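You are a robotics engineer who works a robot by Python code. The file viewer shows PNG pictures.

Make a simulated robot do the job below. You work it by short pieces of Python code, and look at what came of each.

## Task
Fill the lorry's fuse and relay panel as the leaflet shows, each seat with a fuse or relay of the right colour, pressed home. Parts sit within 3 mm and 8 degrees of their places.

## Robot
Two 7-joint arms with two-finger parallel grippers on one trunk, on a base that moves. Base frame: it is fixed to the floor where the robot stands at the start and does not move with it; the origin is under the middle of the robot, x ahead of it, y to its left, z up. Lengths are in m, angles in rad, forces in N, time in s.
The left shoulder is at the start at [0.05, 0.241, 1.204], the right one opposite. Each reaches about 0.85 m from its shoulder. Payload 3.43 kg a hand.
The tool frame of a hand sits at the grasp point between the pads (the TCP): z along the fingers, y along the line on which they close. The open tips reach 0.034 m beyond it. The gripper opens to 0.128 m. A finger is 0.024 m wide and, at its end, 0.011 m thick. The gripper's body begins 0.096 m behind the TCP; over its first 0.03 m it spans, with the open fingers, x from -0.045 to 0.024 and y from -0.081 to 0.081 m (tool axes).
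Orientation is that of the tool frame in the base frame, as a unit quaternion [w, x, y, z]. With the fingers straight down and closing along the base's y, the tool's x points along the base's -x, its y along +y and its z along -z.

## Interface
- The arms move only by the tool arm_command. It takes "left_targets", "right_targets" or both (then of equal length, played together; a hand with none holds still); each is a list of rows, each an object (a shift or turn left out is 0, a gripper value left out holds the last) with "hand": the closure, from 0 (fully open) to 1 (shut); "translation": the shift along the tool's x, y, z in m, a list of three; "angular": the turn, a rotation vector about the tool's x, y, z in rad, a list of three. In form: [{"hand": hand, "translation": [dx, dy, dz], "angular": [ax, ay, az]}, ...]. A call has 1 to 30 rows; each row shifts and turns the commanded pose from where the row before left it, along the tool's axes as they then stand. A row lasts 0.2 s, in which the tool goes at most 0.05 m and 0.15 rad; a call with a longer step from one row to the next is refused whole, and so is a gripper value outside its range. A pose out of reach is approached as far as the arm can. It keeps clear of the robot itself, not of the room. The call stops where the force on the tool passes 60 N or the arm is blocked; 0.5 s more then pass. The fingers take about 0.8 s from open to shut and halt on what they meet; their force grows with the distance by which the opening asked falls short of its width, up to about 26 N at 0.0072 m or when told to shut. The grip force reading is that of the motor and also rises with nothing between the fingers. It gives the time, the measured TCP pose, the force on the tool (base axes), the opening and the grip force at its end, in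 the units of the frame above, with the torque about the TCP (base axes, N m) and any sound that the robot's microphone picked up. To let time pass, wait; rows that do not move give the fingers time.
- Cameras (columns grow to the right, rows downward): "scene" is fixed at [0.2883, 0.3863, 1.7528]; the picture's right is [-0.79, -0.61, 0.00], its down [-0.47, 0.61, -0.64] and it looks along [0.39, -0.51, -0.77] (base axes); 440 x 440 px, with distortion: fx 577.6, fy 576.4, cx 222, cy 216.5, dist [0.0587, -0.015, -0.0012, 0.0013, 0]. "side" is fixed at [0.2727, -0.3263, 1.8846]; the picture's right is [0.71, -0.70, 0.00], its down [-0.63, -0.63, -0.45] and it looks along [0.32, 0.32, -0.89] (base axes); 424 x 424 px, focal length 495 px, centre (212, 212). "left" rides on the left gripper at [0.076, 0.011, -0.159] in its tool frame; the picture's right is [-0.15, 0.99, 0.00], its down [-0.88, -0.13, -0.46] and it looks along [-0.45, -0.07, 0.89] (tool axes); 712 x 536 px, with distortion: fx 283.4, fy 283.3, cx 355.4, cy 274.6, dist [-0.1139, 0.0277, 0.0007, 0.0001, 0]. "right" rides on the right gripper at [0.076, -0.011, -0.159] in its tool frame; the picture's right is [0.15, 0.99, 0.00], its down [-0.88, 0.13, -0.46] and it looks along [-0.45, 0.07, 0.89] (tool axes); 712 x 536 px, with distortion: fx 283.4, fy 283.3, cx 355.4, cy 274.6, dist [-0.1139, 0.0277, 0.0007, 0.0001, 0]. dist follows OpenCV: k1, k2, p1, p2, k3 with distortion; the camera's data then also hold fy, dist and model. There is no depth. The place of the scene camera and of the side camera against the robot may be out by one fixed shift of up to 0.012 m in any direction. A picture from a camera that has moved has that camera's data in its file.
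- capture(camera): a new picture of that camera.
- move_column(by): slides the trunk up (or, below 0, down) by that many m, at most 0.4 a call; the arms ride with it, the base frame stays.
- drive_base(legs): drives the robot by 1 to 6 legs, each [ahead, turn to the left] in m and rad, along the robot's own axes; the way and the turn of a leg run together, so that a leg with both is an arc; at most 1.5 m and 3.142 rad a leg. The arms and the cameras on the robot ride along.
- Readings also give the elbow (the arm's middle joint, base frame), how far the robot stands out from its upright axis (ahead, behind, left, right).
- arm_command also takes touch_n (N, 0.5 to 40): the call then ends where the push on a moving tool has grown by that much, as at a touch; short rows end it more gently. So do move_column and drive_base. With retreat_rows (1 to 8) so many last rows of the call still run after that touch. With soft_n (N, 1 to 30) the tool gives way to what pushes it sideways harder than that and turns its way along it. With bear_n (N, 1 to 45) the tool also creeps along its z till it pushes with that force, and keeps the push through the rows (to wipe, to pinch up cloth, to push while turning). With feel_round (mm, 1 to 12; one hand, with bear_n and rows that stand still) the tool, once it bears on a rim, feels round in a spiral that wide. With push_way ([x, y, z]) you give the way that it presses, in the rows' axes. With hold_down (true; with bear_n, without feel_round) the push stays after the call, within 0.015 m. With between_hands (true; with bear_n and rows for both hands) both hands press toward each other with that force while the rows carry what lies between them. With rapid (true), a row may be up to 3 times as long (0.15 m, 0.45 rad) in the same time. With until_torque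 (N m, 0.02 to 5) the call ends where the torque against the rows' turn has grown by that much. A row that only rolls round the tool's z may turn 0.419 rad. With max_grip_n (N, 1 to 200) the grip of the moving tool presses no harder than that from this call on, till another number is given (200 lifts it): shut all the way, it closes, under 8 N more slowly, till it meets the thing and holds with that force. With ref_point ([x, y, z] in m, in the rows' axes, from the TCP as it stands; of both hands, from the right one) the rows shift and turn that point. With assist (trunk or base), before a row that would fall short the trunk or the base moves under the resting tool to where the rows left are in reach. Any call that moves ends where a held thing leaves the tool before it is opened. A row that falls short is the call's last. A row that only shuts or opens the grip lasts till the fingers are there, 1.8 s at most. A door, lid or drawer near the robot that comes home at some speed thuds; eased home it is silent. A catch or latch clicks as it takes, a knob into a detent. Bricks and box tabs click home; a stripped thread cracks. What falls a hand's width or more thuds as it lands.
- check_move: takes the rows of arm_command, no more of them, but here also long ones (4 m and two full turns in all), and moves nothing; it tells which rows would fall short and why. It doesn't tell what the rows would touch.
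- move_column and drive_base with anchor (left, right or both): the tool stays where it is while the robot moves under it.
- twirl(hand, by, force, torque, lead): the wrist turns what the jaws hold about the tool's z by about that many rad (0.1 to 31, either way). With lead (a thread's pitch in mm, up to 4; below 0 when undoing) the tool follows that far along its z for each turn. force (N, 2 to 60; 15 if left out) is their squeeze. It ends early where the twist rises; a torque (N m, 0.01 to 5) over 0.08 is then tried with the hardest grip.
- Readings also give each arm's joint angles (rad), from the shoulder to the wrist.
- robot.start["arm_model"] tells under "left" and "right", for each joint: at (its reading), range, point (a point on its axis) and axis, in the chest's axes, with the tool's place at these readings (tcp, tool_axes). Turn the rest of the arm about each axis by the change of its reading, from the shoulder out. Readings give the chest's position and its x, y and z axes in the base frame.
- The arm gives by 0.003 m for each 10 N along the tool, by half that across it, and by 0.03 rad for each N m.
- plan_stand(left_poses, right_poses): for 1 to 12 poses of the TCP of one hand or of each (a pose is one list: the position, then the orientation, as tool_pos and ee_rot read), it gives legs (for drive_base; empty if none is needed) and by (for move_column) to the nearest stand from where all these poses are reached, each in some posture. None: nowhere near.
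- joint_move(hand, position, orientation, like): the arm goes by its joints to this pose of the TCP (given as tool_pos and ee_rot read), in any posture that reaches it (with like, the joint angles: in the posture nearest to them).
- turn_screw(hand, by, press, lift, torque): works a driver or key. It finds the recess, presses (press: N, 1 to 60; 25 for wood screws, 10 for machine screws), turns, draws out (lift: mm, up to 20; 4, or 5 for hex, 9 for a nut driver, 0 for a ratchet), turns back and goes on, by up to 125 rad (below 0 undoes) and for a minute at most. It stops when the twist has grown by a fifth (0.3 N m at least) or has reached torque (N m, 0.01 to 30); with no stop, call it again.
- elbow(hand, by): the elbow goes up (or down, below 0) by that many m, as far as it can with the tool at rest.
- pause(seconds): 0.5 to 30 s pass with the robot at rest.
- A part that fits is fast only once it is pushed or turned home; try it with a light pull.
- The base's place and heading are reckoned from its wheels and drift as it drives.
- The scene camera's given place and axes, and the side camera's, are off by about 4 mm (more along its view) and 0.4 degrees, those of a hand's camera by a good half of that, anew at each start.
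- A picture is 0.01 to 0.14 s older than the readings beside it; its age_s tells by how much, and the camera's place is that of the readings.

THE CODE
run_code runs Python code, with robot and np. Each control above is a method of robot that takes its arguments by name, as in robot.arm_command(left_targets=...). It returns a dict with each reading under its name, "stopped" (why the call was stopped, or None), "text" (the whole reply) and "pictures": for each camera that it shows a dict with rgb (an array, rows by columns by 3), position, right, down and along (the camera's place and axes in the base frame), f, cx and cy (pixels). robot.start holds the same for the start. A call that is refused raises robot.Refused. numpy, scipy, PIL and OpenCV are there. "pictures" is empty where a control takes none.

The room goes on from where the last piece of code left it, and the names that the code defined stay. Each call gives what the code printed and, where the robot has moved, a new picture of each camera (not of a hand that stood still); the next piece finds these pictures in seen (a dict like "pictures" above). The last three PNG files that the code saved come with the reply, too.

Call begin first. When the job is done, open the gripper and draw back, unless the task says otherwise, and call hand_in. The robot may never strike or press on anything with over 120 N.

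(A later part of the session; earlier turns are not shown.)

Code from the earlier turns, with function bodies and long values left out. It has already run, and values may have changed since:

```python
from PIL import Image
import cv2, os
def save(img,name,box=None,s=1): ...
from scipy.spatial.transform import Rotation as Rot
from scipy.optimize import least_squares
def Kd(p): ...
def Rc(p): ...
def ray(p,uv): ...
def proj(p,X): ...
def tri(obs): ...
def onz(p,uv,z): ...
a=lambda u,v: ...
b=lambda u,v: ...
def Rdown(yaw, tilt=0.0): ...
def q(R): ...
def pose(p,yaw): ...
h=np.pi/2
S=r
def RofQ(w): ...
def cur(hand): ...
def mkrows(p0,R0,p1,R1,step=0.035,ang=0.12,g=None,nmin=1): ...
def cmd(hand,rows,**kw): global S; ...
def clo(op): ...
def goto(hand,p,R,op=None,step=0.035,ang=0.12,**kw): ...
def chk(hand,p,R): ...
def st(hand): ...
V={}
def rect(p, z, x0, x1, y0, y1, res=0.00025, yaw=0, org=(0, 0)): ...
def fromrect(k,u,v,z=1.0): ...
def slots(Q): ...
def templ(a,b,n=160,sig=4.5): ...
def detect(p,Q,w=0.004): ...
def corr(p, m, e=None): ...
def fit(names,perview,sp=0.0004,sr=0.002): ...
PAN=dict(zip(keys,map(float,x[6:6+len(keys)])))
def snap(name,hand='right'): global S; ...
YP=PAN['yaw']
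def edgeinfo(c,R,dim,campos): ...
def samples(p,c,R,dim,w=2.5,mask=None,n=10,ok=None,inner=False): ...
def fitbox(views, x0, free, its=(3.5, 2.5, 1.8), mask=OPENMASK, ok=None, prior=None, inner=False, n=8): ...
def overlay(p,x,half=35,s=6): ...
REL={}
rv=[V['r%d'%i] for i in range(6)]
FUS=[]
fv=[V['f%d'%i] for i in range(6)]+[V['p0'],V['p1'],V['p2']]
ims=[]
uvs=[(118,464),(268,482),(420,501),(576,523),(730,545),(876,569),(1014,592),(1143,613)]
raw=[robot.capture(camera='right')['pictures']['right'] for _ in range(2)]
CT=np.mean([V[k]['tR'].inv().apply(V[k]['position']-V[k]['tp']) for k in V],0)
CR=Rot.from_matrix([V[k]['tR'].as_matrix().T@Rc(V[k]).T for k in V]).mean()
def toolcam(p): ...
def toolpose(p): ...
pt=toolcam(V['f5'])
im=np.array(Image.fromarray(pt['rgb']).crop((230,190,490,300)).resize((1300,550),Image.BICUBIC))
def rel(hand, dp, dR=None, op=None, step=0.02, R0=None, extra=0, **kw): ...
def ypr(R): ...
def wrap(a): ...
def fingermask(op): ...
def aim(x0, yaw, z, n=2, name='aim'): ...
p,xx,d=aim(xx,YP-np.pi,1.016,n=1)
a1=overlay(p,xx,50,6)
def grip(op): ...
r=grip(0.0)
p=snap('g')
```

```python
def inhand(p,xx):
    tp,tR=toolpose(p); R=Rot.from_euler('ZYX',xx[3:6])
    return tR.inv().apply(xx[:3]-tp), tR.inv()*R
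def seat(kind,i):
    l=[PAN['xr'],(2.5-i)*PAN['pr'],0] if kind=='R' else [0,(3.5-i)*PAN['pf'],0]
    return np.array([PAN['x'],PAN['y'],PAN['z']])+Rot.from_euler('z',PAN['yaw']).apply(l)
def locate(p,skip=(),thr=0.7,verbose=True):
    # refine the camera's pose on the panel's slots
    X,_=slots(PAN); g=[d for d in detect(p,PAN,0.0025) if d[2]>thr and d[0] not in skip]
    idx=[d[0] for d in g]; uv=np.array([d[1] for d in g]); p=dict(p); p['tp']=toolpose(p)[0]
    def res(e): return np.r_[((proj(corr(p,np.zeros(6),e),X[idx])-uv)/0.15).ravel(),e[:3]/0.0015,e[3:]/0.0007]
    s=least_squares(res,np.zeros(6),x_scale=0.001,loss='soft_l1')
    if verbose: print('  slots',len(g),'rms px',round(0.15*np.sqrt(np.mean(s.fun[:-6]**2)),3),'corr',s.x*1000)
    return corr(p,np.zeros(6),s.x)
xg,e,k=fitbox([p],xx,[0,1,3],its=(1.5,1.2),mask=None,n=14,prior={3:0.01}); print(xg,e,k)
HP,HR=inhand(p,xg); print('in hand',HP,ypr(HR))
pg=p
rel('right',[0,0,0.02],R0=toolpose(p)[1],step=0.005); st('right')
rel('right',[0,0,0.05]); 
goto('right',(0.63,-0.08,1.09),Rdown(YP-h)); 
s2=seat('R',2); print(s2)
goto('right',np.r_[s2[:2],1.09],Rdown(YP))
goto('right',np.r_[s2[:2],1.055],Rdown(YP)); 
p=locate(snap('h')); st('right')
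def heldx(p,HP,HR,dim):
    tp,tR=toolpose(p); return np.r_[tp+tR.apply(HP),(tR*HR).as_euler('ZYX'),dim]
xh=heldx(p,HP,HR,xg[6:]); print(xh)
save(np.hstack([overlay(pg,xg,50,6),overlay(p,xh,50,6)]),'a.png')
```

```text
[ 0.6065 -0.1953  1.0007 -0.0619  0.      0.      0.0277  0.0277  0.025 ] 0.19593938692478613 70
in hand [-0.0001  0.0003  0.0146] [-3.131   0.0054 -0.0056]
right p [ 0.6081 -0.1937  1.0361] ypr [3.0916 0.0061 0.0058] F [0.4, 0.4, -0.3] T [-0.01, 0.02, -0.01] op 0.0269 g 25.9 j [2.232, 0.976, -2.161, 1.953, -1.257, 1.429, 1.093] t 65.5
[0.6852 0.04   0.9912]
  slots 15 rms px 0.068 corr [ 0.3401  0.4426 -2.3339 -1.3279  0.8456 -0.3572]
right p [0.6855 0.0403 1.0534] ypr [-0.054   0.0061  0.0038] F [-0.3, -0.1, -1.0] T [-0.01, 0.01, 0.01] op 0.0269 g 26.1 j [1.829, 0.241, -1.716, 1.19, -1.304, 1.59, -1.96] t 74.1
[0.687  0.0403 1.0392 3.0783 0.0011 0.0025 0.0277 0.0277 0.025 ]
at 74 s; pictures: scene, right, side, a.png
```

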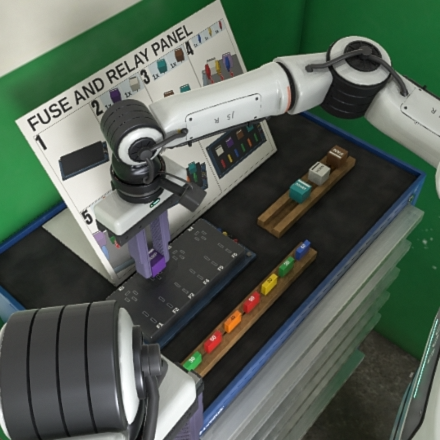

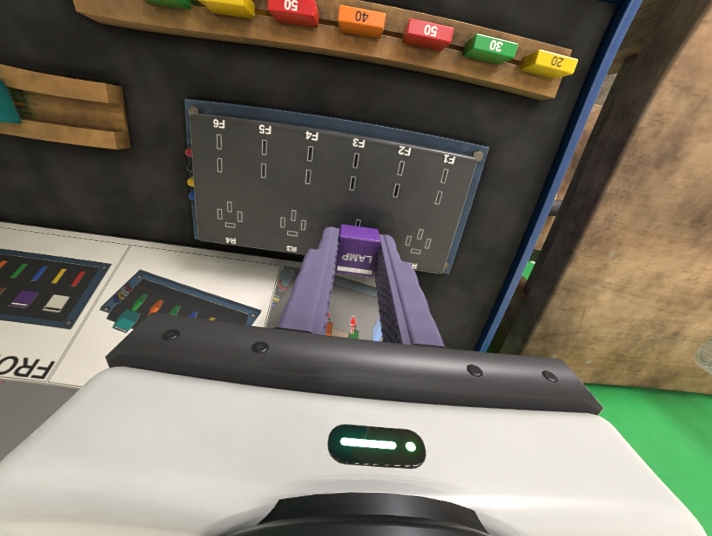

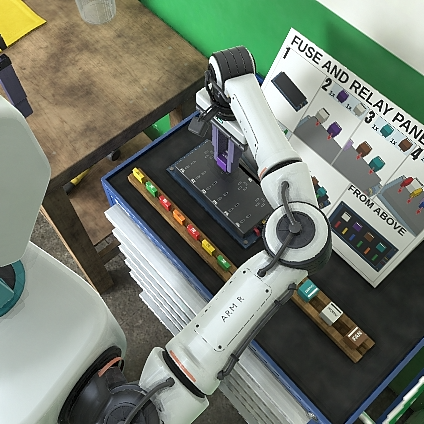

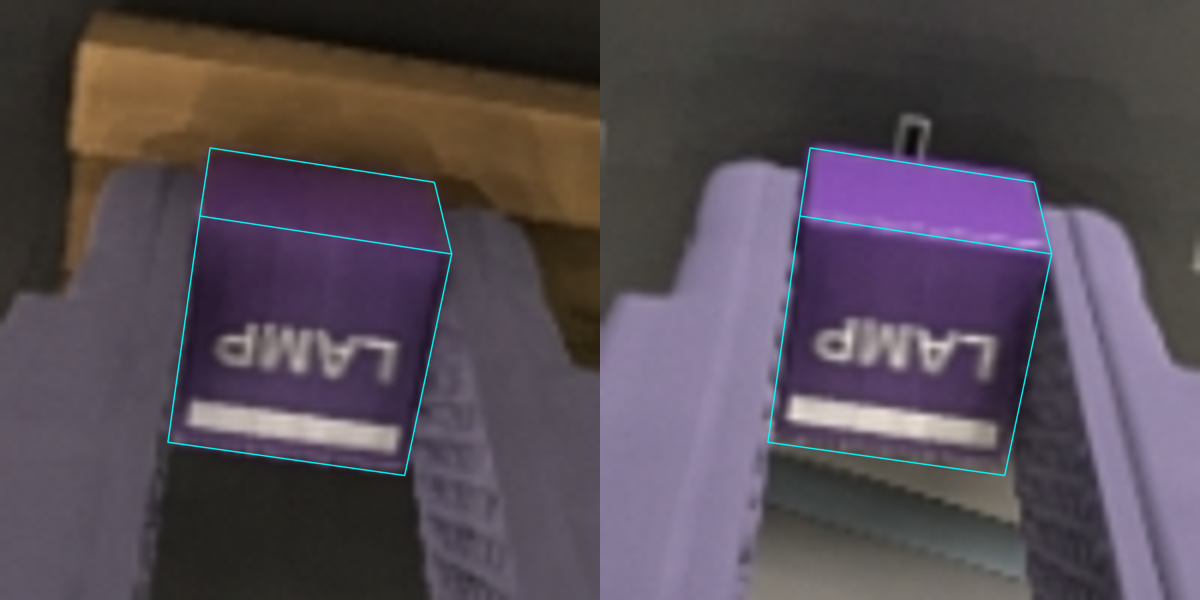

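```python
def servo(tgt,dim,gap,n=3,skip=(),tol=0.0003,refit=True):
    global HP,HR
    for it in range(n+1):
        p=locate(snap('h'),skip,0.64); tp,tR=toolpose(p)
        xh=heldx(p,HP,HR,dim)
        if refit:
            xf,e,k=fitbox([p],xh,[0,1],its=(1.3,1.2),mask=None,n=14,prior={0:0.001,1:0.0005})
            print('  refit mm',(xf-xh)[:2]*1000,round(e,2),k); xh=xf
        R=Rot.from_euler('ZYX',xh[3:6]); bot=xh[:3]+R.apply([0,0,-dim[2]-0.005])
        yw=YP+np.round(wrap(xh[3]-YP)/h)*h
        dR=Rot.from_euler('z',yw)*R.inv()
        want=tgt+[0,0,gap-0.005]
        d=want-(tp+dR.apply(bot-tp))
        print('err mm',(want-bot)*1000,'mrad',dR.as_rotvec()*1000,'F',S['right_wrist_force'])
        if it==n or (np.abs((want-bot)[:2]).max()<tol and abs(d[2])<0.001 and dR.magnitude()<0.007): break
        rel('right',d,dR,R0=tR,step=0.008)
    return p,xh
RD=np.array([0.0277,0.0277,0.025])
p,xh=servo(s2,RD,0.016,skip=range(16,20))
save(overlay(p,xh,50,8),'a.png'); st('right')
```

```text
slots 24 rms px 0.076 corr [ 0.5504  0.2434 -2.1391 -1.4395  0.832  -0.2901]
  refit mm [-0.5609  0.0484] 0.3 80
err mm [-1.2258 -0.3657 -7.2248] mrad [2.3163 1.1947 6.0305] F [-0.2, 0.3, -0.4]
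  slots 21 rms px 0.092 corr [ 0.748  -0.8039 -0.5     0.7295 -1.4004  0.3116]
  refit mm [-0.456  -0.0285] 0.25 83
err mm [ 0.7005  1.5032 -0.9091] mrad [ 3.0952 -0.5126  6.6114] F [0.2, -0.5, -0.2]
  slots 24 rms px 0.068 corr [ 0.9876  0.1389  0.0772 -0.3861  0.0125 -1.0833]
  refit mm [-0.4709 -0.0034] 0.25 84
err mm [-0.5281  0.4676  0.6686] mrad [ 2.1517  1.3396 -2.4027] F [0.0, 0.4, -0.3]
  slots 24 rms px 0.072 corr [ 2.237  -0.2454 -1.5528 -0.086  -0.4115 -0.5667]
  refit mm [-0.4778  0.0244] 0.29 86
err mm [-0.5662  0.5363 -0.2066] mrad [-4.9987 -3.4689 -1.6454] F [0.9, 0.6, -0.4]
right p [0.685  0.0384 1.0472] ypr [-0.0459  0.0102  0.0098] F [0.9, 0.6, -0.4] T [0.02, -0.01, -0.02] op 0.0269 g 25.8 j [1.815, 0.25, -1.716, 1.201, -1.307, 1.578, -1.967] t 77.7
at 78 s; pictures: scene, right, side, a.png
```

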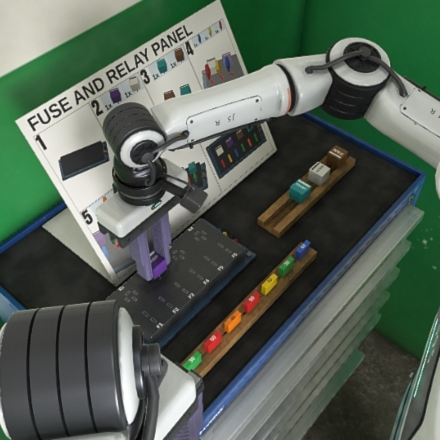

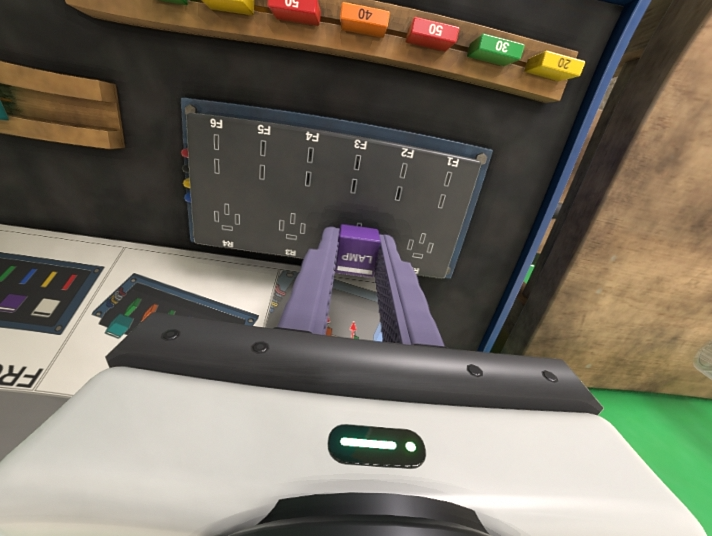

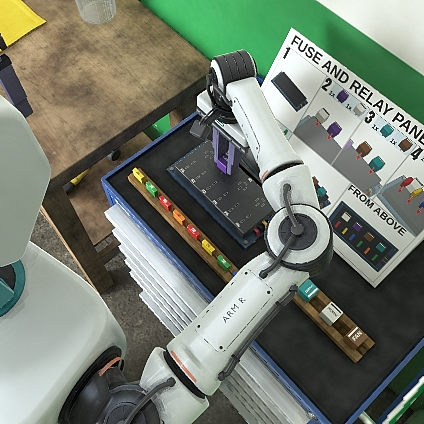

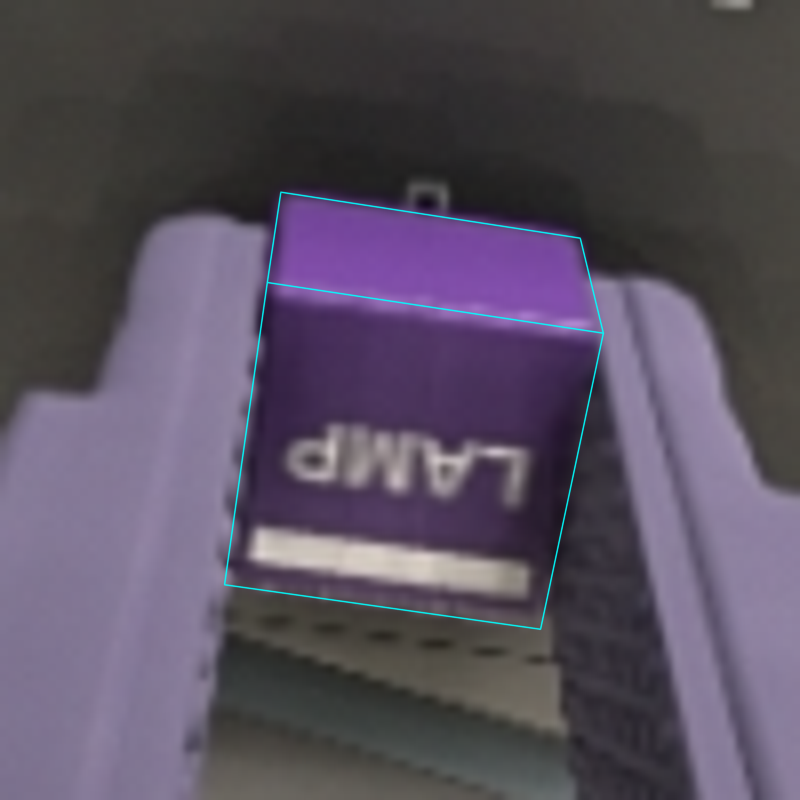

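```python
def state(tgt,dim,skip=()):
    p=locate(snap('h'),skip,0.64,False); xh=heldx(p,HP,HR,dim)
    xf,e,k=fitbox([p],xh,[0,1],its=(1.3,1.2),mask=None,n=14,prior={0:0.001,1:0.0005})
    R=Rot.from_euler('ZYX',xf[3:6]); bot=xf[:3]+R.apply([0,0,-dim[2]])
    print('bottom - seat mm',(bot-tgt)*1000,'refit',(xf-xh)[:2]*1000,'ang',wrap(xf[3]-YP+h/2)%h-h/2,xf[4:6],'F',S.get('right_mean force'),'T',S['right_ft_torque'])
    return p,xf,bot-tgt
def extra(r):
    for l in r['text'].split('\n'):
        if not l.startswith(('left_','right_','clock','trunk','robot x','stands','chest','right joints','left joints')): print('  >>',l)
r=rel('right',[-0.0005,0.0005,-0.003],R0=toolpose(p)[1],touch_n=3); extra(r)
p,xh,e=state(s2,RD,range(16,20))
r=rel('right',[0,0,-0.008],R0=toolpose(p)[1],step=0.001,touch_n=3); extra(r)
p,xh,e=state(s2,RD,range(16,20))
save(overlay(p,xh,50,8),'a.png'); st('right')
```

```text
bottom - seat mm [-0.0885  0.3813 13.9142] refit [-0.4724  0.0135] ang 0.0023503959876718383 [-0.0053 -0.004 ] F [0.28, -0.16, -0.29] T [0.02, 0.0, 0.0]
STOPPED: stopped in row 6 (right hand): the force on the tool changed by as much as was asked; the commanded pose now lies on the row's line, as far along as the tool got
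  >> stopped in row 6 (right hand): the force on the tool changed by as much as was asked; the commanded pose now lies on the row's line, as far along as the tool got
bottom - seat mm [-0.6909 -0.1507 10.8379] refit [-0.6529  0.0153] ang 0.0024214596162002167 [-0.0036 -0.0026] F [0.01, 0.1, -0.11] T [-0.03, -0.02, 0.06]
right p [0.6846 0.0399 1.0421] ypr [-0.0459  0.0102  0.0098] F [-0.5, 0.7, -0.1] T [-0.03, -0.02, 0.06] op 0.0269 g 25.2 j [1.808, 0.253, -1.717, 1.211, -1.314, 1.567, -1.962] t 80.9
at 81 s; pictures: scene, right, side, a.png
```

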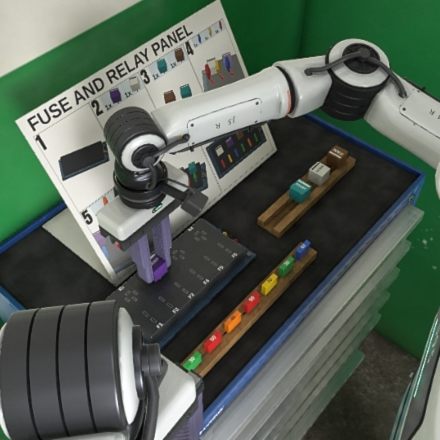

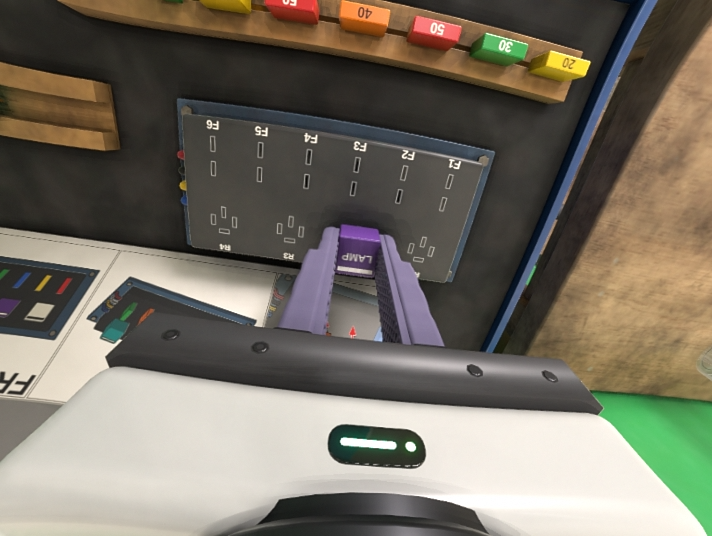

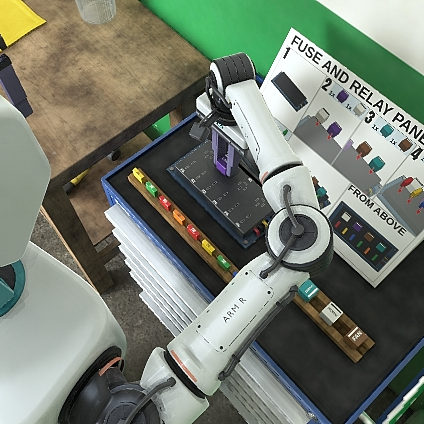

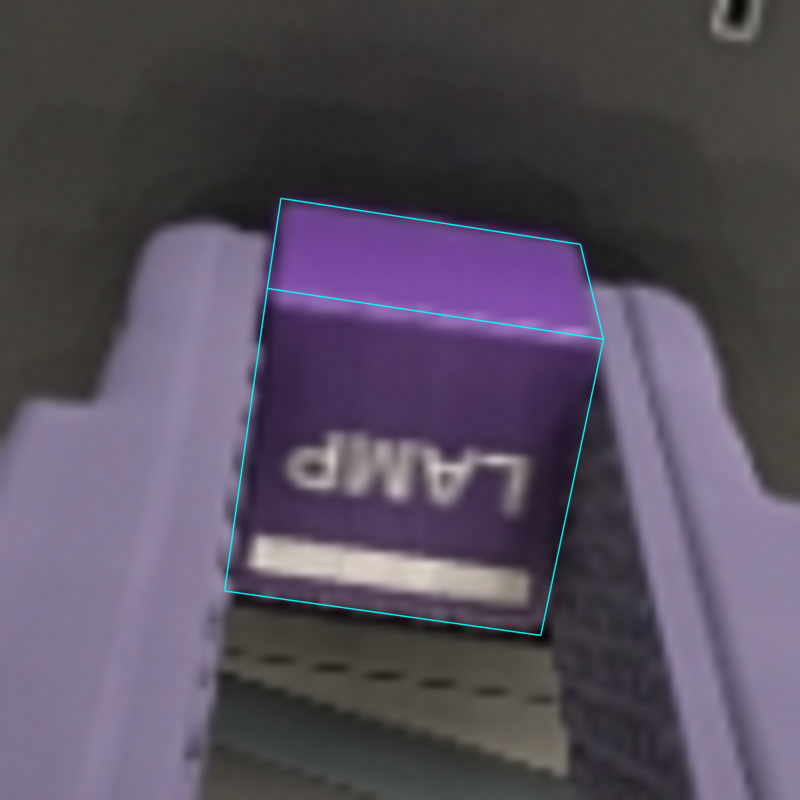

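```python
r=rel('right',[0.0008,0.0001,0.0005],R0=toolpose(p)[1]); extra(r)
p,xh,e=state(s2,RD,range(16,20))
r=rel('right',[0,0,-0.007],R0=toolpose(p)[1],step=0.0007,touch_n=4); extra(r); print(r['right_wrist_force'])
p,xh,e=state(s2,RD,range(16,20))
save(overlay(p,xh,50,8),'a.png'); st('right')
```

```text
bottom - seat mm [-0.5785 -0.1915 11.6588] refit [-0.6678  0.0279] ang 0.002407240628461871 [-0.0107 -0.0039] F [-2.74, 0.35, -0.97] T [-0.02, 0.15, 0.01]
STOPPED: stopped in row 6 (right hand): the force on the tool changed by as much as was asked; the commanded pose now lies on the row's line, as far along as the tool got
  >> stopped in row 6 (right hand): the force on the tool changed by as much as was asked; the commanded pose now lies on the row's line, as far along as the tool got
[-2.1, -2.3, -0.8]
bottom - seat mm [-0.5416 -0.1593 10.3198] refit [-0.6228 -0.0492] ang 0.0017593550838279626 [-0.0085  0.0003] F [-2.24, -0.96, -0.35] T [-0.06, 0.07, -0.05]
right p [0.6845 0.039  1.0412] ypr [-0.0419  0.0161  0.0057] F [-2.8, -1.2, 0.3] T [-0.06, 0.07, -0.05] op 0.0269 g 25.8 j [1.805, 0.248, -1.717, 1.201, -1.312, 1.573, -1.965] t 84.0
at 84 s; pictures: scene, side, a.png
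```

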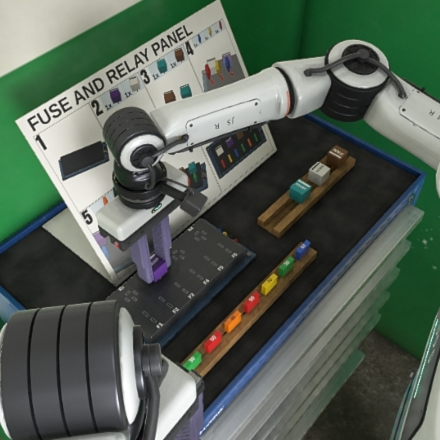

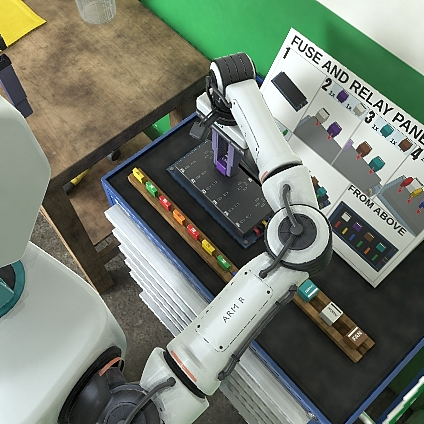

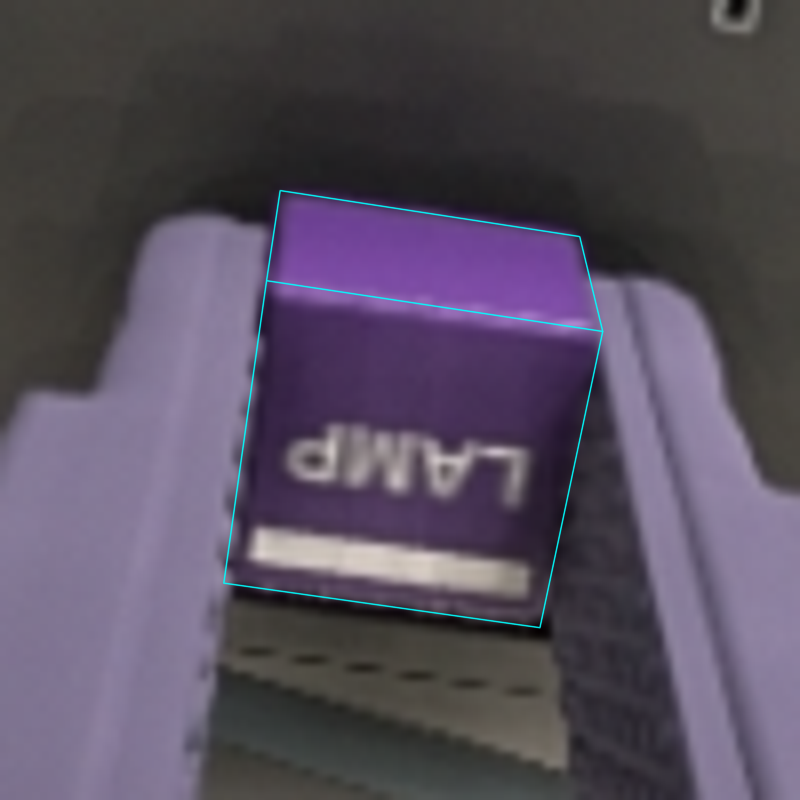

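```python
R0=toolpose(p)[1]
r=rel('right',[-0.0007,-0.0002,0],R0=R0,extra=2); print(r.get('right_mean force'))
for i in range(8):
    r=rel('right',[0,0,-0.0015],R0=R0,extra=3); extra(r)
    F=r['right_mean force']; print(i,r['right_tool_pos'],F,r['right_ft_torque'])
    if F[2]>22 or r['stopped']: break
p,xh,e=state(s2,RD,range(16,20))
save(overlay(p,xh,50,8),'a.png'); st('right')
```

```text
[-1.42, -1.04, -0.6]
0 [0.6845, 0.039, 1.0412] [-2.9, -0.99, 1.71] [-0.01, 0.14, 0.01]
1 [0.6845, 0.0389, 1.0409] [-3.05, -0.94, 4.89] [-0.05, 0.17, -0.02]
2 [0.6843, 0.0403, 1.0401] [-3.37, -1.42, 5.83] [-0.06, 0.15, 0.01]
3 [0.6848, 0.0392, 1.0385] [-3.23, -1.14, 6.0] [-0.05, 0.13, 0.0]
4 [0.6848, 0.0394, 1.0401] [-2.61, -2.0, 8.3] [-0.09, 0.12, -0.01]
5 [0.6846, 0.0393, 1.0397] [-0.97, -1.96, 9.43] [-0.07, 0.06, 0.0]
6 [0.6844, 0.0399, 1.0394] [-2.3, -2.76, 11.64] [-0.16, 0.15, 0.01]
7 [0.6843, 0.0399, 1.039] [-2.8, -3.03, 13.15] [-0.15, 0.15, 0.02]
bottom - seat mm [-0.5336 -0.18    7.1839] refit [-0.5128 -0.0212] ang 0.001648492734021012 [-0.0035 -0.0021] F [-3.46, -2.84, 13.26] T [-0.11, 0.15, 0.02]
right p [0.6843 0.0399 1.039 ] ypr [-0.046   0.0081  0.0058] F [-2.3, -3.2, 12.7] T [-0.11, 0.15, 0.02] op 0.0269 g 26.4 j [1.798, 0.25, -1.719, 1.206, -1.321, 1.564, -1.963] t 92.4
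at 92 s; pictures: scene, right, side, a.png
```

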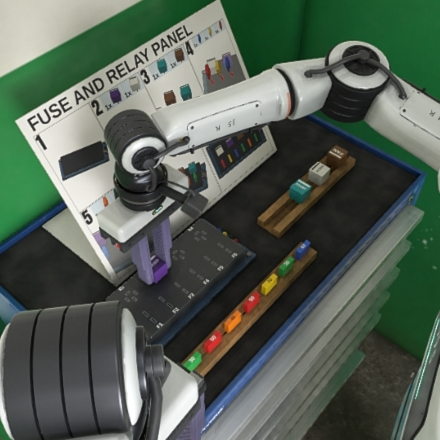

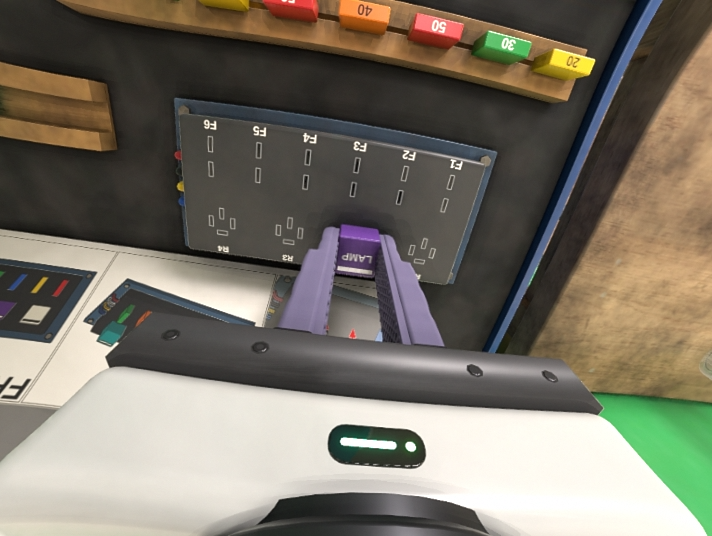

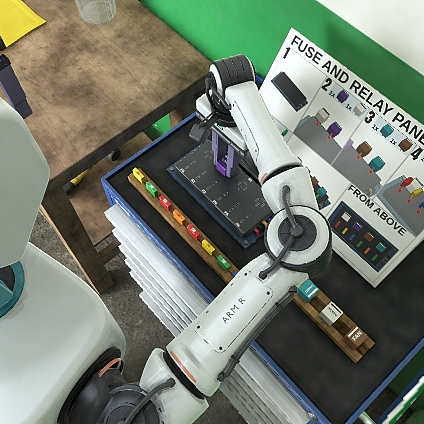

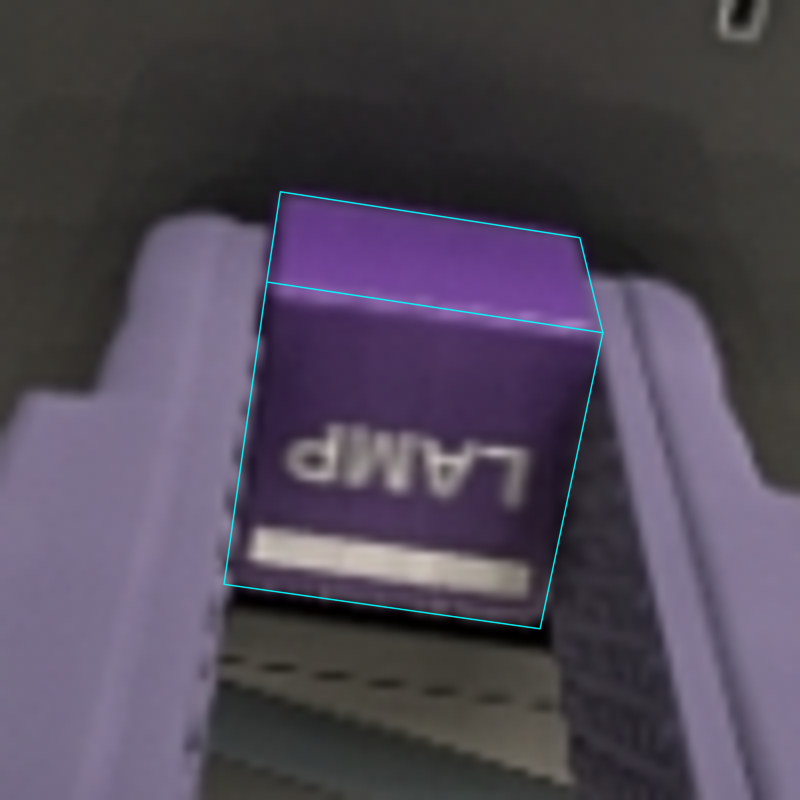

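```python
r=rel('right',[-0.0005,-0.0005,0],R0=R0,extra=2); print(r.get('right_mean force'))
def bear(n,rows=8,**kw):
    r=cmd('right',[{'translation':[0,0,0]}]*rows,bear_n=n,**kw); extra(r); print('bear',n,r['right_tool_pos'],r.get('right_mean force'),r['right_wrist_force'],r['right_ft_torque'],r['clock']); return r
r=bear(22)
p,xh,e=state(s2,RD,range(16,20))
save(overlay(p,xh,50,8),'a.png'); st('right')
```

```text
[-1.46, -2.04, 13.18]
  >> heard: snap
bear 22 [0.6838, 0.0396, 1.0339] [-1.27, -2.03, 18.22] [-1.0, -2.0, 22.1] [-0.26, 0.03, 0.04] 94.9
bottom - seat mm [-0.5877 -0.1082  2.422 ] refit [-0.488  -0.0064] ang 0.0015390583412608905 [ 0.0033 -0.0019] F [-1.66, -2.53, 22.25] T [-0.27, 0.03, 0.05]
right p [0.6838 0.0396 1.0339] ypr [-0.044   0.0022  0.008 ] F [-1.3, -2.9, 22.2] T [-0.27, 0.03, 0.05] op 0.0269 g 25.6 j [1.791, 0.253, -1.723, 1.218, -1.332, 1.552, -1.955] t 95.4
at 95 s; pictures: scene, right, side, a.png
```

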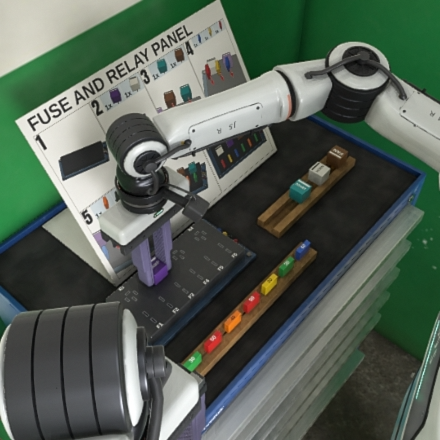

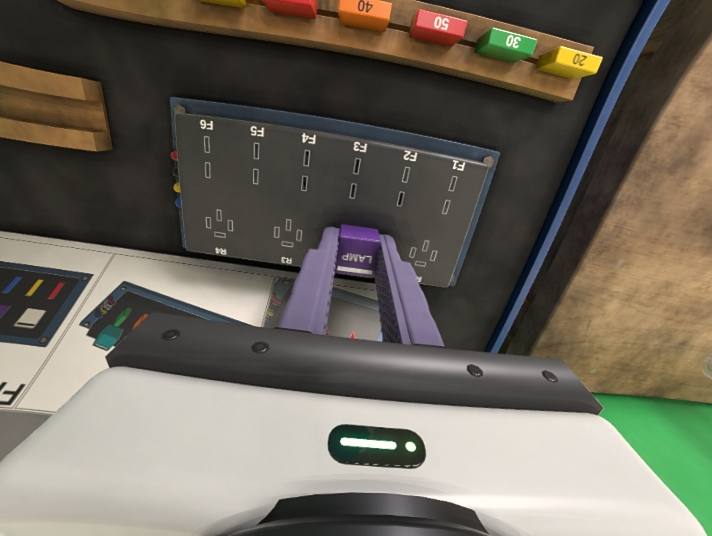

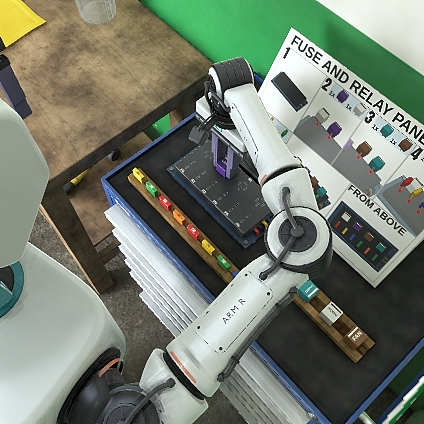

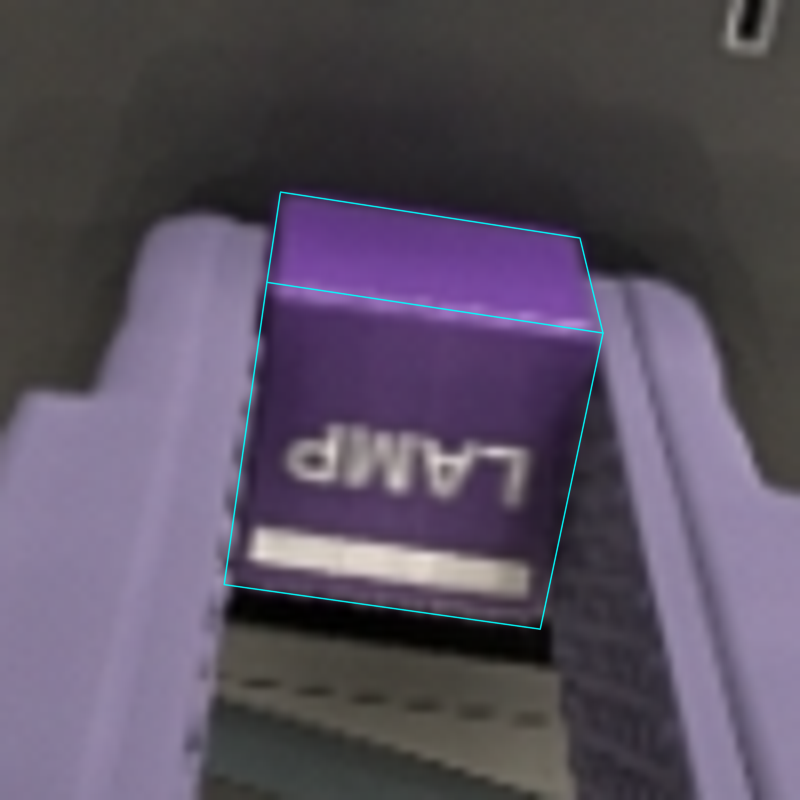

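```python
r=bear(30)
p,xh,e=state(s2,RD,range(16,20))
r=bear(30)
p,xh,e=state(s2,RD,range(16,20))
save(overlay(p,xh,50,8),'a.png'); st('right')
```

```text
bear 30 [0.6837, 0.0397, 1.0337] [-1.01, -3.0, 28.32] [-0.8, -2.7, 28.9] [-0.3, 0.09, -0.01] 97.2
bottom - seat mm [-0.5697 -0.0338  2.2456] refit [-0.4757 -0.0577] ang 0.001082540787991526 [ 0.0041 -0.0027] F [-1.38, -2.92, 29.02] T [-0.27, 0.05, -0.02]
bear 30 [0.6837, 0.0397, 1.0337] [-1.16, -3.42, 29.82] [-1.3, -4.0, 30.9] [-0.28, 0.13, 0.03] 99.5
bottom - seat mm [-0.558   0.0003  2.2271] refit [-0.457  -0.0438] ang 0.0010447376380886553 [ 0.0045 -0.0031] F [-1.25, -3.66, 30.53] T [-0.31, 0.08, 0.01]
right p [0.6837 0.0397 1.0337] ypr [-0.044   0.0002  0.008 ] F [-1.4, -3.3, 31.0] T [-0.31, 0.08, 0.01] op 0.0268 g 26.2 j [1.789, 0.253, -1.721, 1.216, -1.335, 1.552, -1.957] t 100.0
at 100 s; pictures: scene, side, a.png
```

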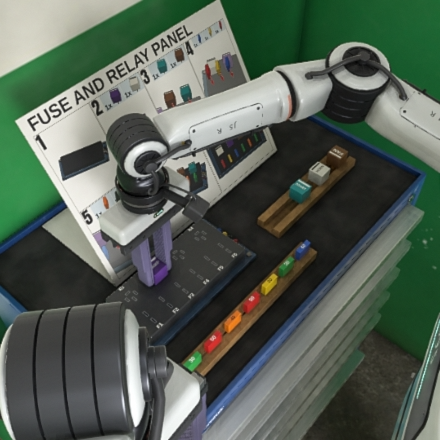

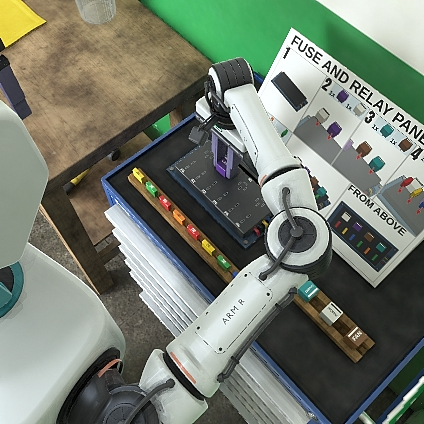

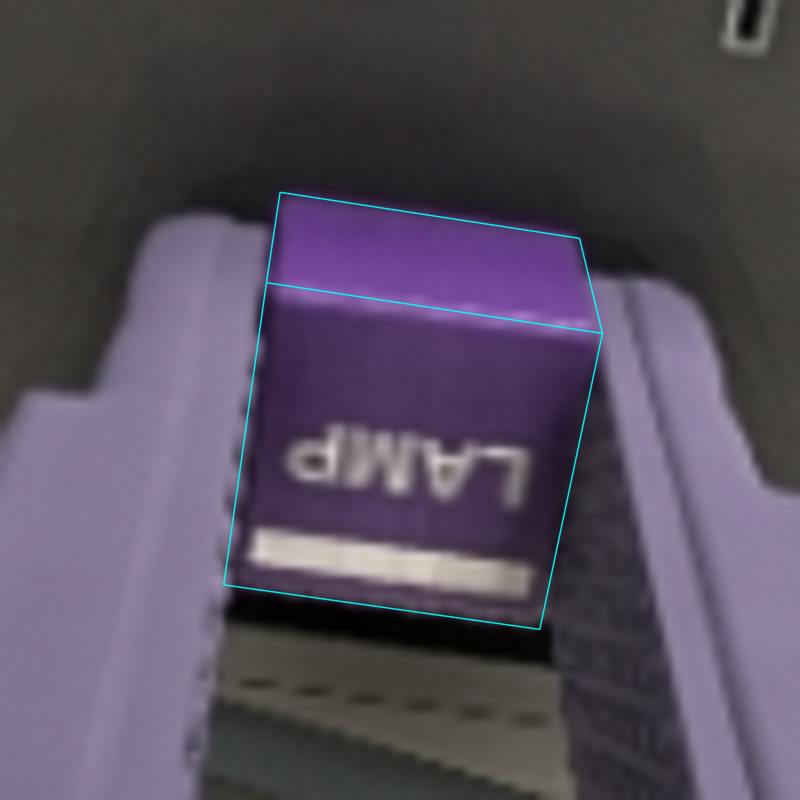

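```python
r=bear(3,6)
r=rel('right',[0,0,0],extra=2); print(r['right_mean force'])
grip(0.038); st('right')
r=rel('right',[0,0,0.035],R0=R0,step=0.01); extra(r)
pa=locate(snap('c0'),range(16,20),0.64)
goto('right',(0.66,0.0,1.085),Rdown(YP),op=0.09)
pb=locate(snap('c1'),range(16,20),0.64)
goto('right',(0.63,0.06,1.085),Rdown(YP))
pc=locate(snap('c2'),range(16,20),0.64)
x0=np.r_[s2+[0,0,0.025],YP,0,0,RD]
xs,e,k=fitbox([pa,pb,pc],x0,[0,1,2,3,8],its=(1.8,1.5,1.2),mask=None,n=14); print(xs,(xs[:3]-s2)*1000,e,k)
save(np.hstack([overlay(p,xs,36,6) for p in (pa,pb,pc)]),'a.png')
```

```text
bear 3 [0.6839, 0.0397, 1.0337] [-1.25, -1.24, 7.82] [-0.8, -0.1, 2.3] [-0.04, -0.12, -0.01] 101.4
[-0.92, -0.15, 3.06]
right p [0.6837 0.0406 1.0311] ypr [-0.044   0.0042  0.0099] F [-0.5, -0.2, 0.0] T [0.04, -0.01, -0.04] op 0.0378 g 0.0 j [1.787, 0.257, -1.721, 1.227, -1.335, 1.55, -1.95] t 103.0
  slots 21 rms px 0.087 corr [ 0.2182  0.1035 -1.0517  0.7015  0.9748 -0.2129]
  slots 15 rms px 0.076 corr [ 0.2562 -0.3305 -1.4846  0.0578  0.0149  0.1896]
  slots 14 rms px 0.131 corr [ 0.629  -0.0247 -0.0331  0.1118  0.1862  0.0601]
[ 0.6856  0.0403  1.0167 -0.0365  0.      0.      0.0277  0.0277  0.0261] [ 0.3747  0.2308 25.5227] 0.20619302946959628 250
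at 108 s; pictures: scene, right, side, a.png
```

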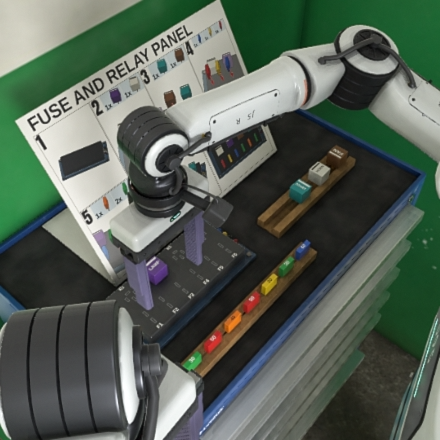

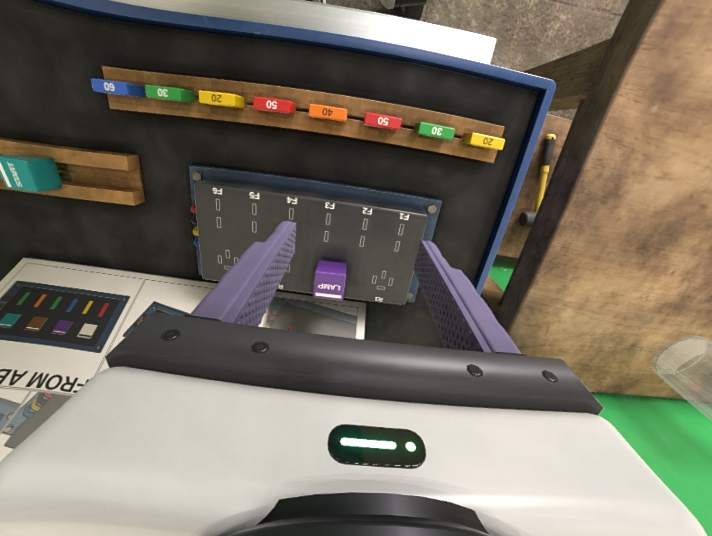

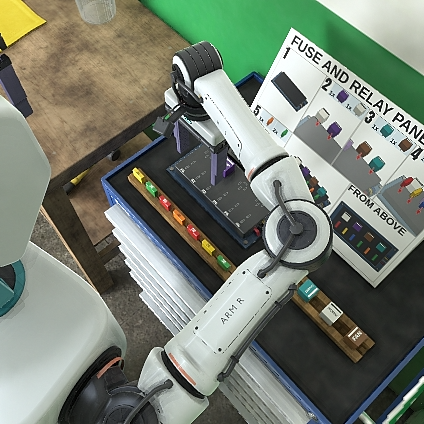

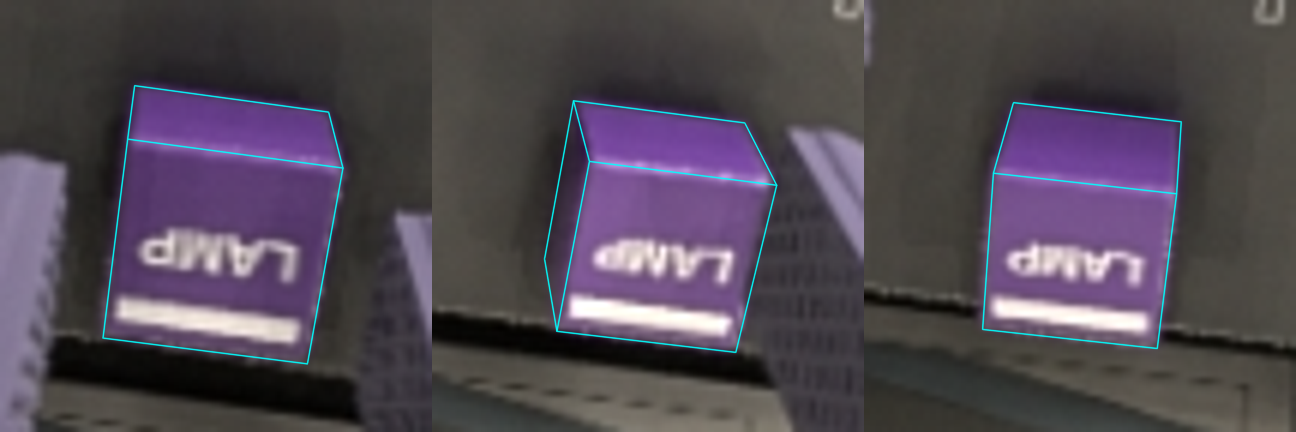

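```python
def pick(x0,yaw,op,zg,zh=1.05,pre=0.006):
    global HP,HR,pg,xg
    p0,R0=cur('right')
    if p0[2]<1.075: rel('right',[0,0,1.08-p0[2]])
    # turn only through the allowed side of the wrist
    y0=ypr(cur('right')[1])[0]; y0=y0-2*np.pi if y0>1.0 else y0
    p0=cur('right')[0]; p1=np.r_[x0[:2],1.08]
    if abs(yaw-y0)>2: goto('right',(p0+p1)/2,Rdown((y0+yaw)/2))
    goto('right',p1,Rdown(yaw),op=op)
    goto('right',np.r_[x0[:2],zh],Rdown(yaw))
    p,xx,d=aim(x0,yaw,zh,n=2)
    r=rel('right',[d[0],d[1],zg-zh+d[2]],R0=toolpose(p)[1],step=0.01,touch_n=4)
    assert not r['stopped']
    p,xx,d=aim(xx,yaw,zg,n=1)
    zs=[toolpose(p)[0][2],p['tp'][2]]
    grip(x0[7]+pre); r=grip(0.0); extra(r)
    pg=snap('g'); st('right'); zs+=[toolpose(pg)[0][2],pg['tp'][2],zg]
    xx=xx.copy(); xx[2]=x0[2]+toolpose(pg)[0][2]-np.mean(zs)
    xg,e,k=fitbox([pg],xx,[0,1,3],its=(1.5,1.2),mask=None,n=14,prior={3:0.01})
    HP,HR=inhand(pg,xg); print('in hand',HP,ypr(HR),e,k)
    assert abs(S['right_opening']-x0[7])<0.004
    HP[2]+=0.0006
    r=rel('right',[0,0,0.02],R0=toolpose(pg)[1],step=0.005); extra(r); print(r['right_wrist_force'])
    rel('right',[0,0,0.055])
def carry(tgt,yaw,z):
    y0=ypr(cur('right')[1])[0]; y0=y0-2*np.pi if y0>1.0 else y0
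    p0=cur('right')[0]; p1=np.r_[tgt[:2],1.095]
    if abs(yaw-y0)>2: goto('right',(p0+p1)/2,Rdown((y0+yaw)/2))
    goto('right',p1,Rdown(yaw)); goto('right',np.r_[tgt[:2],z],Rdown(yaw),step=0.02)
for k in REL: REL[k][2]=1.0002
pick(REL['white'],YP,0.044,1.016)
s1=seat('R',1); carry(s1,YP,1.052)
p,xh=servo(s1,RD,0.015,skip=range(12,20),tol=0.0004)
save(np.hstack([overlay(pg,xg,50,6),overlay(p,xh,50,6)]),'a.png'); st('right')
```

```text
part [ 0.6016 -0.3104  1.0002 -0.0467] 0.1 85 err mm [-0.4329  0.5404 -2.5062] mrad [0.2588 1.1531 0.842 ]
part [ 0.6014 -0.3114  1.0002 -0.0574] 0.1 85 err mm [ 0.4387 -1.3204  1.5311] mrad [ 6.9355 -2.7202  2.0063]
part [ 0.6015 -0.3104  1.0002 -0.0525] 0.11 85 err mm [ 0.9957  0.8003 -0.7084] mrad [-7.6705 -2.1597  1.1581]
part [ 0.6016 -0.3099  1.0002 -0.055 ] 0.1 85 err mm [ 0.3777 -1.73    0.2884] mrad [-8.8844 -3.5608 -1.2451]
part [ 0.6005 -0.3104  1.0002 -0.0501] 0.11 85 err mm [-0.2202  0.3494  0.0034] mrad [0.6766 2.3582 0.6335]
right p [ 0.6009 -0.3097  1.0155] ypr [-0.058  -0.004   0.0001] F [-0.3, 0.1, 0.3] T [0.01, 0.03, 0.01] op 0.0269 g 25.4 j [1.806, 1.377, -1.696, 1.962, -1.491, 1.649, -2.304] t 118.7
in hand [0.0003 0.0005 0.0156] [-0.0059  0.0024 -0.0007] 0.11147583260349332 85
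[0.0, 0.4, 0.0]
  slots 20 rms px 0.079 corr [ 0.0143  0.3176 -0.5624 -0.2634 -1.0085 -0.5853]
  refit mm [-0.0056 -0.1087] 0.25 86
err mm [-1.5035  0.9547 -4.1849] mrad [ 3.1027 -4.6251 -4.6406] F [0.1, -1.1, 0.2]
  slots 20 rms px 0.085 corr [-0.0848 -0.1096 -0.5709  0.6308  0.3585  0.1493]
  refit mm [ 0.0217 -0.1053] 0.29 86
err mm [-0.1515 -0.7552  0.2512] mrad [-2.5017  2.1969 -5.4953] F [0.9, 0.7, -0.7]
  slots 20 rms px 0.077 corr [-0.4574 -0.0377 -0.96    0.1229 -0.2675  0.0983]
  refit mm [ 0.0603 -0.1389] 0.21 86
err mm [0.4699 0.0164 0.1594] mrad [-3.5724  2.5614  3.8333] F [0.7, 1.3, -0.9]
  slots 20 rms px 0.094 corr [-0.4304  0.1778 -0.3757  0.3667  1.923  -0.9907]
  refit mm [ 0.0514 -0.1212] 0.21 86
err mm [0.5776 0.3424 0.0655] mrad [ 3.2468 -2.4809 -2.8836] F [0.1, 0.2, -0.7]
right p [0.6861 0.0916 1.0476] ypr [-0.06   -0.0001 -0.004 ] F [0.1, 0.2, -0.7] T [0.0, -0.01, -0.02] op 0.0269 g 25.8 j [1.754, 0.068, -1.62, 0.995, -1.398, 1.642, -1.958] t 128.4
at 128 s; pictures: scene, right, side, a.png
```

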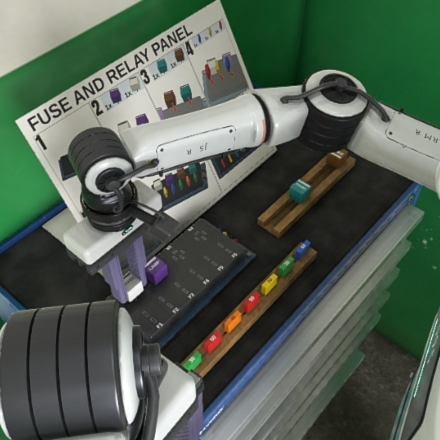

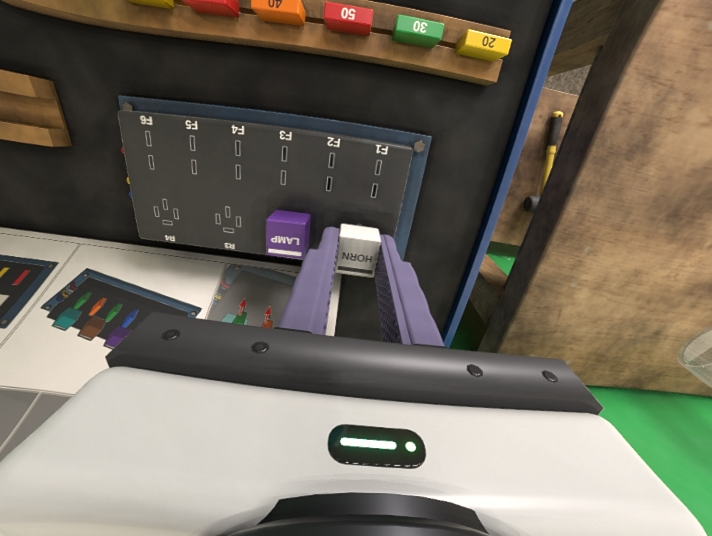

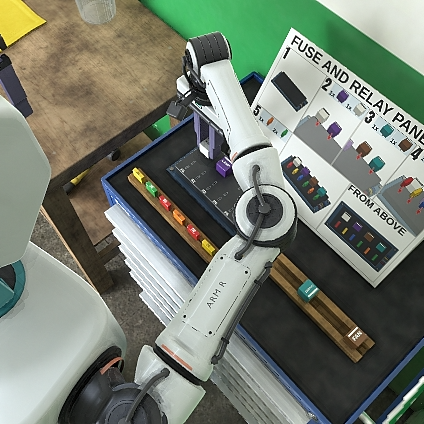

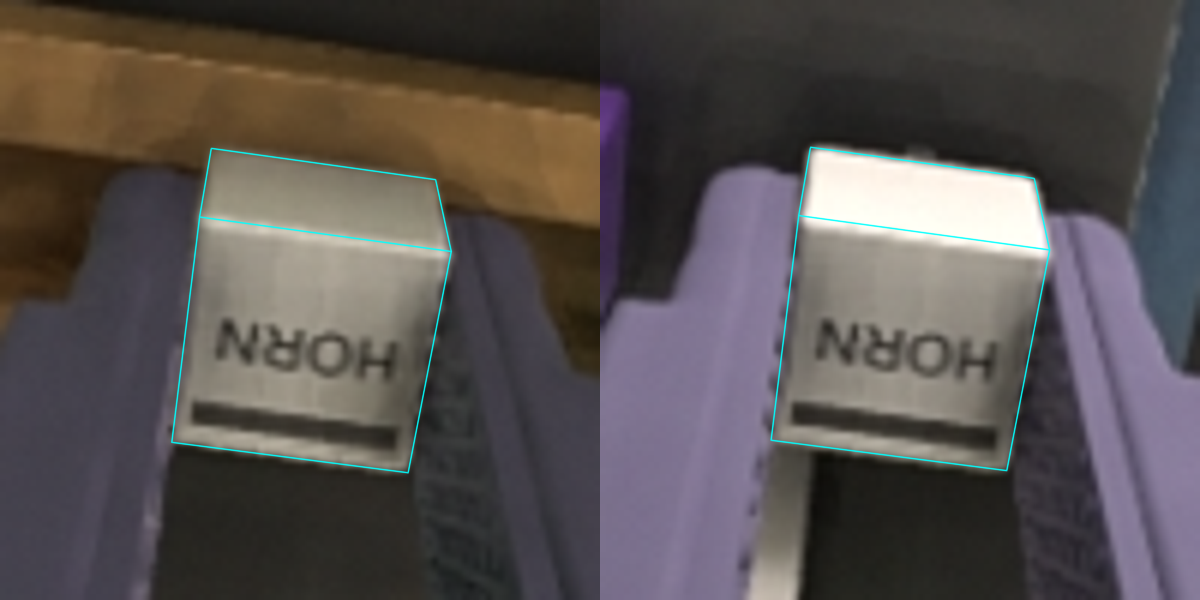

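```python
def enter(tgt,dim,skip,p,xh,g1=0.0125,depth=0.007,tn=3):
    R=Rot.from_euler('ZYX',xh[3:6]); e=xh[:3]+R.apply([0,0,-dim[2]])-tgt
    R0=toolpose(p)[1]
    r=rel('right',[-e[0],-e[1],g1-e[2]],R0=R0,step=0.002,touch_n=3); 
    p,xh,e=state(tgt,dim,skip)
    if np.abs(e[:2]).max()>0.0005 and not r['stopped']:
        r=rel('right',[-0.8*e[0],-0.8*e[1],0],R0=R0); p,xh,e=state(tgt,dim,skip)
    r=rel('right',[0,0,-depth],R0=R0,step=0.001,touch_n=tn); print(r['right_wrist_force'])
    return state(tgt,dim,skip)
p,xh,e=enter(s1,RD,range(12,20),p,xh)
save(overlay(p,xh,50,8),'a.png'); st('right')
```

```text
bottom - seat mm [ 0.7579  0.5777 12.2547] refit [ 0.0712 -0.1285] ang 0.0034268483491723956 [ 0.0027 -0.0014] F [0.04, 0.04, -0.14] T [-0.03, 0.02, -0.02]
bottom - seat mm [ 0.0069 -0.1315 12.244 ] refit [ 0.0604 -0.1302] ang 0.0030993757046759995 [ 0.0017 -0.0012] F [0.39, -0.13, -0.6] T [0.0, -0.02, -0.01]
STOPPED: stopped in row 6 (right hand): the force on the tool changed by as much as was asked; the commanded pose now lies on the row's line, as far along as the tool got
[-0.3, 0.0, -1.2]
bottom - seat mm [0.1416 0.0851 7.7476] refit [ 0.0527 -0.1087] ang 0.0030042857481569207 [ 0.003  -0.0015] F [-0.33, 0.3, -0.87] T [0.01, -0.01, 0.01]
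right p [0.6879 0.0917 1.0405] ypr [-0.06   -0.0002 -0.006 ] F [-0.2, 0.8, -0.6] T [0.01, -0.01, 0.01] op 0.0269 g 26.5 j [1.742, 0.068, -1.625, 0.997, -1.405, 1.632, -1.958] t 132.7
at 133 s; pictures: scene, right, side, a.png
```

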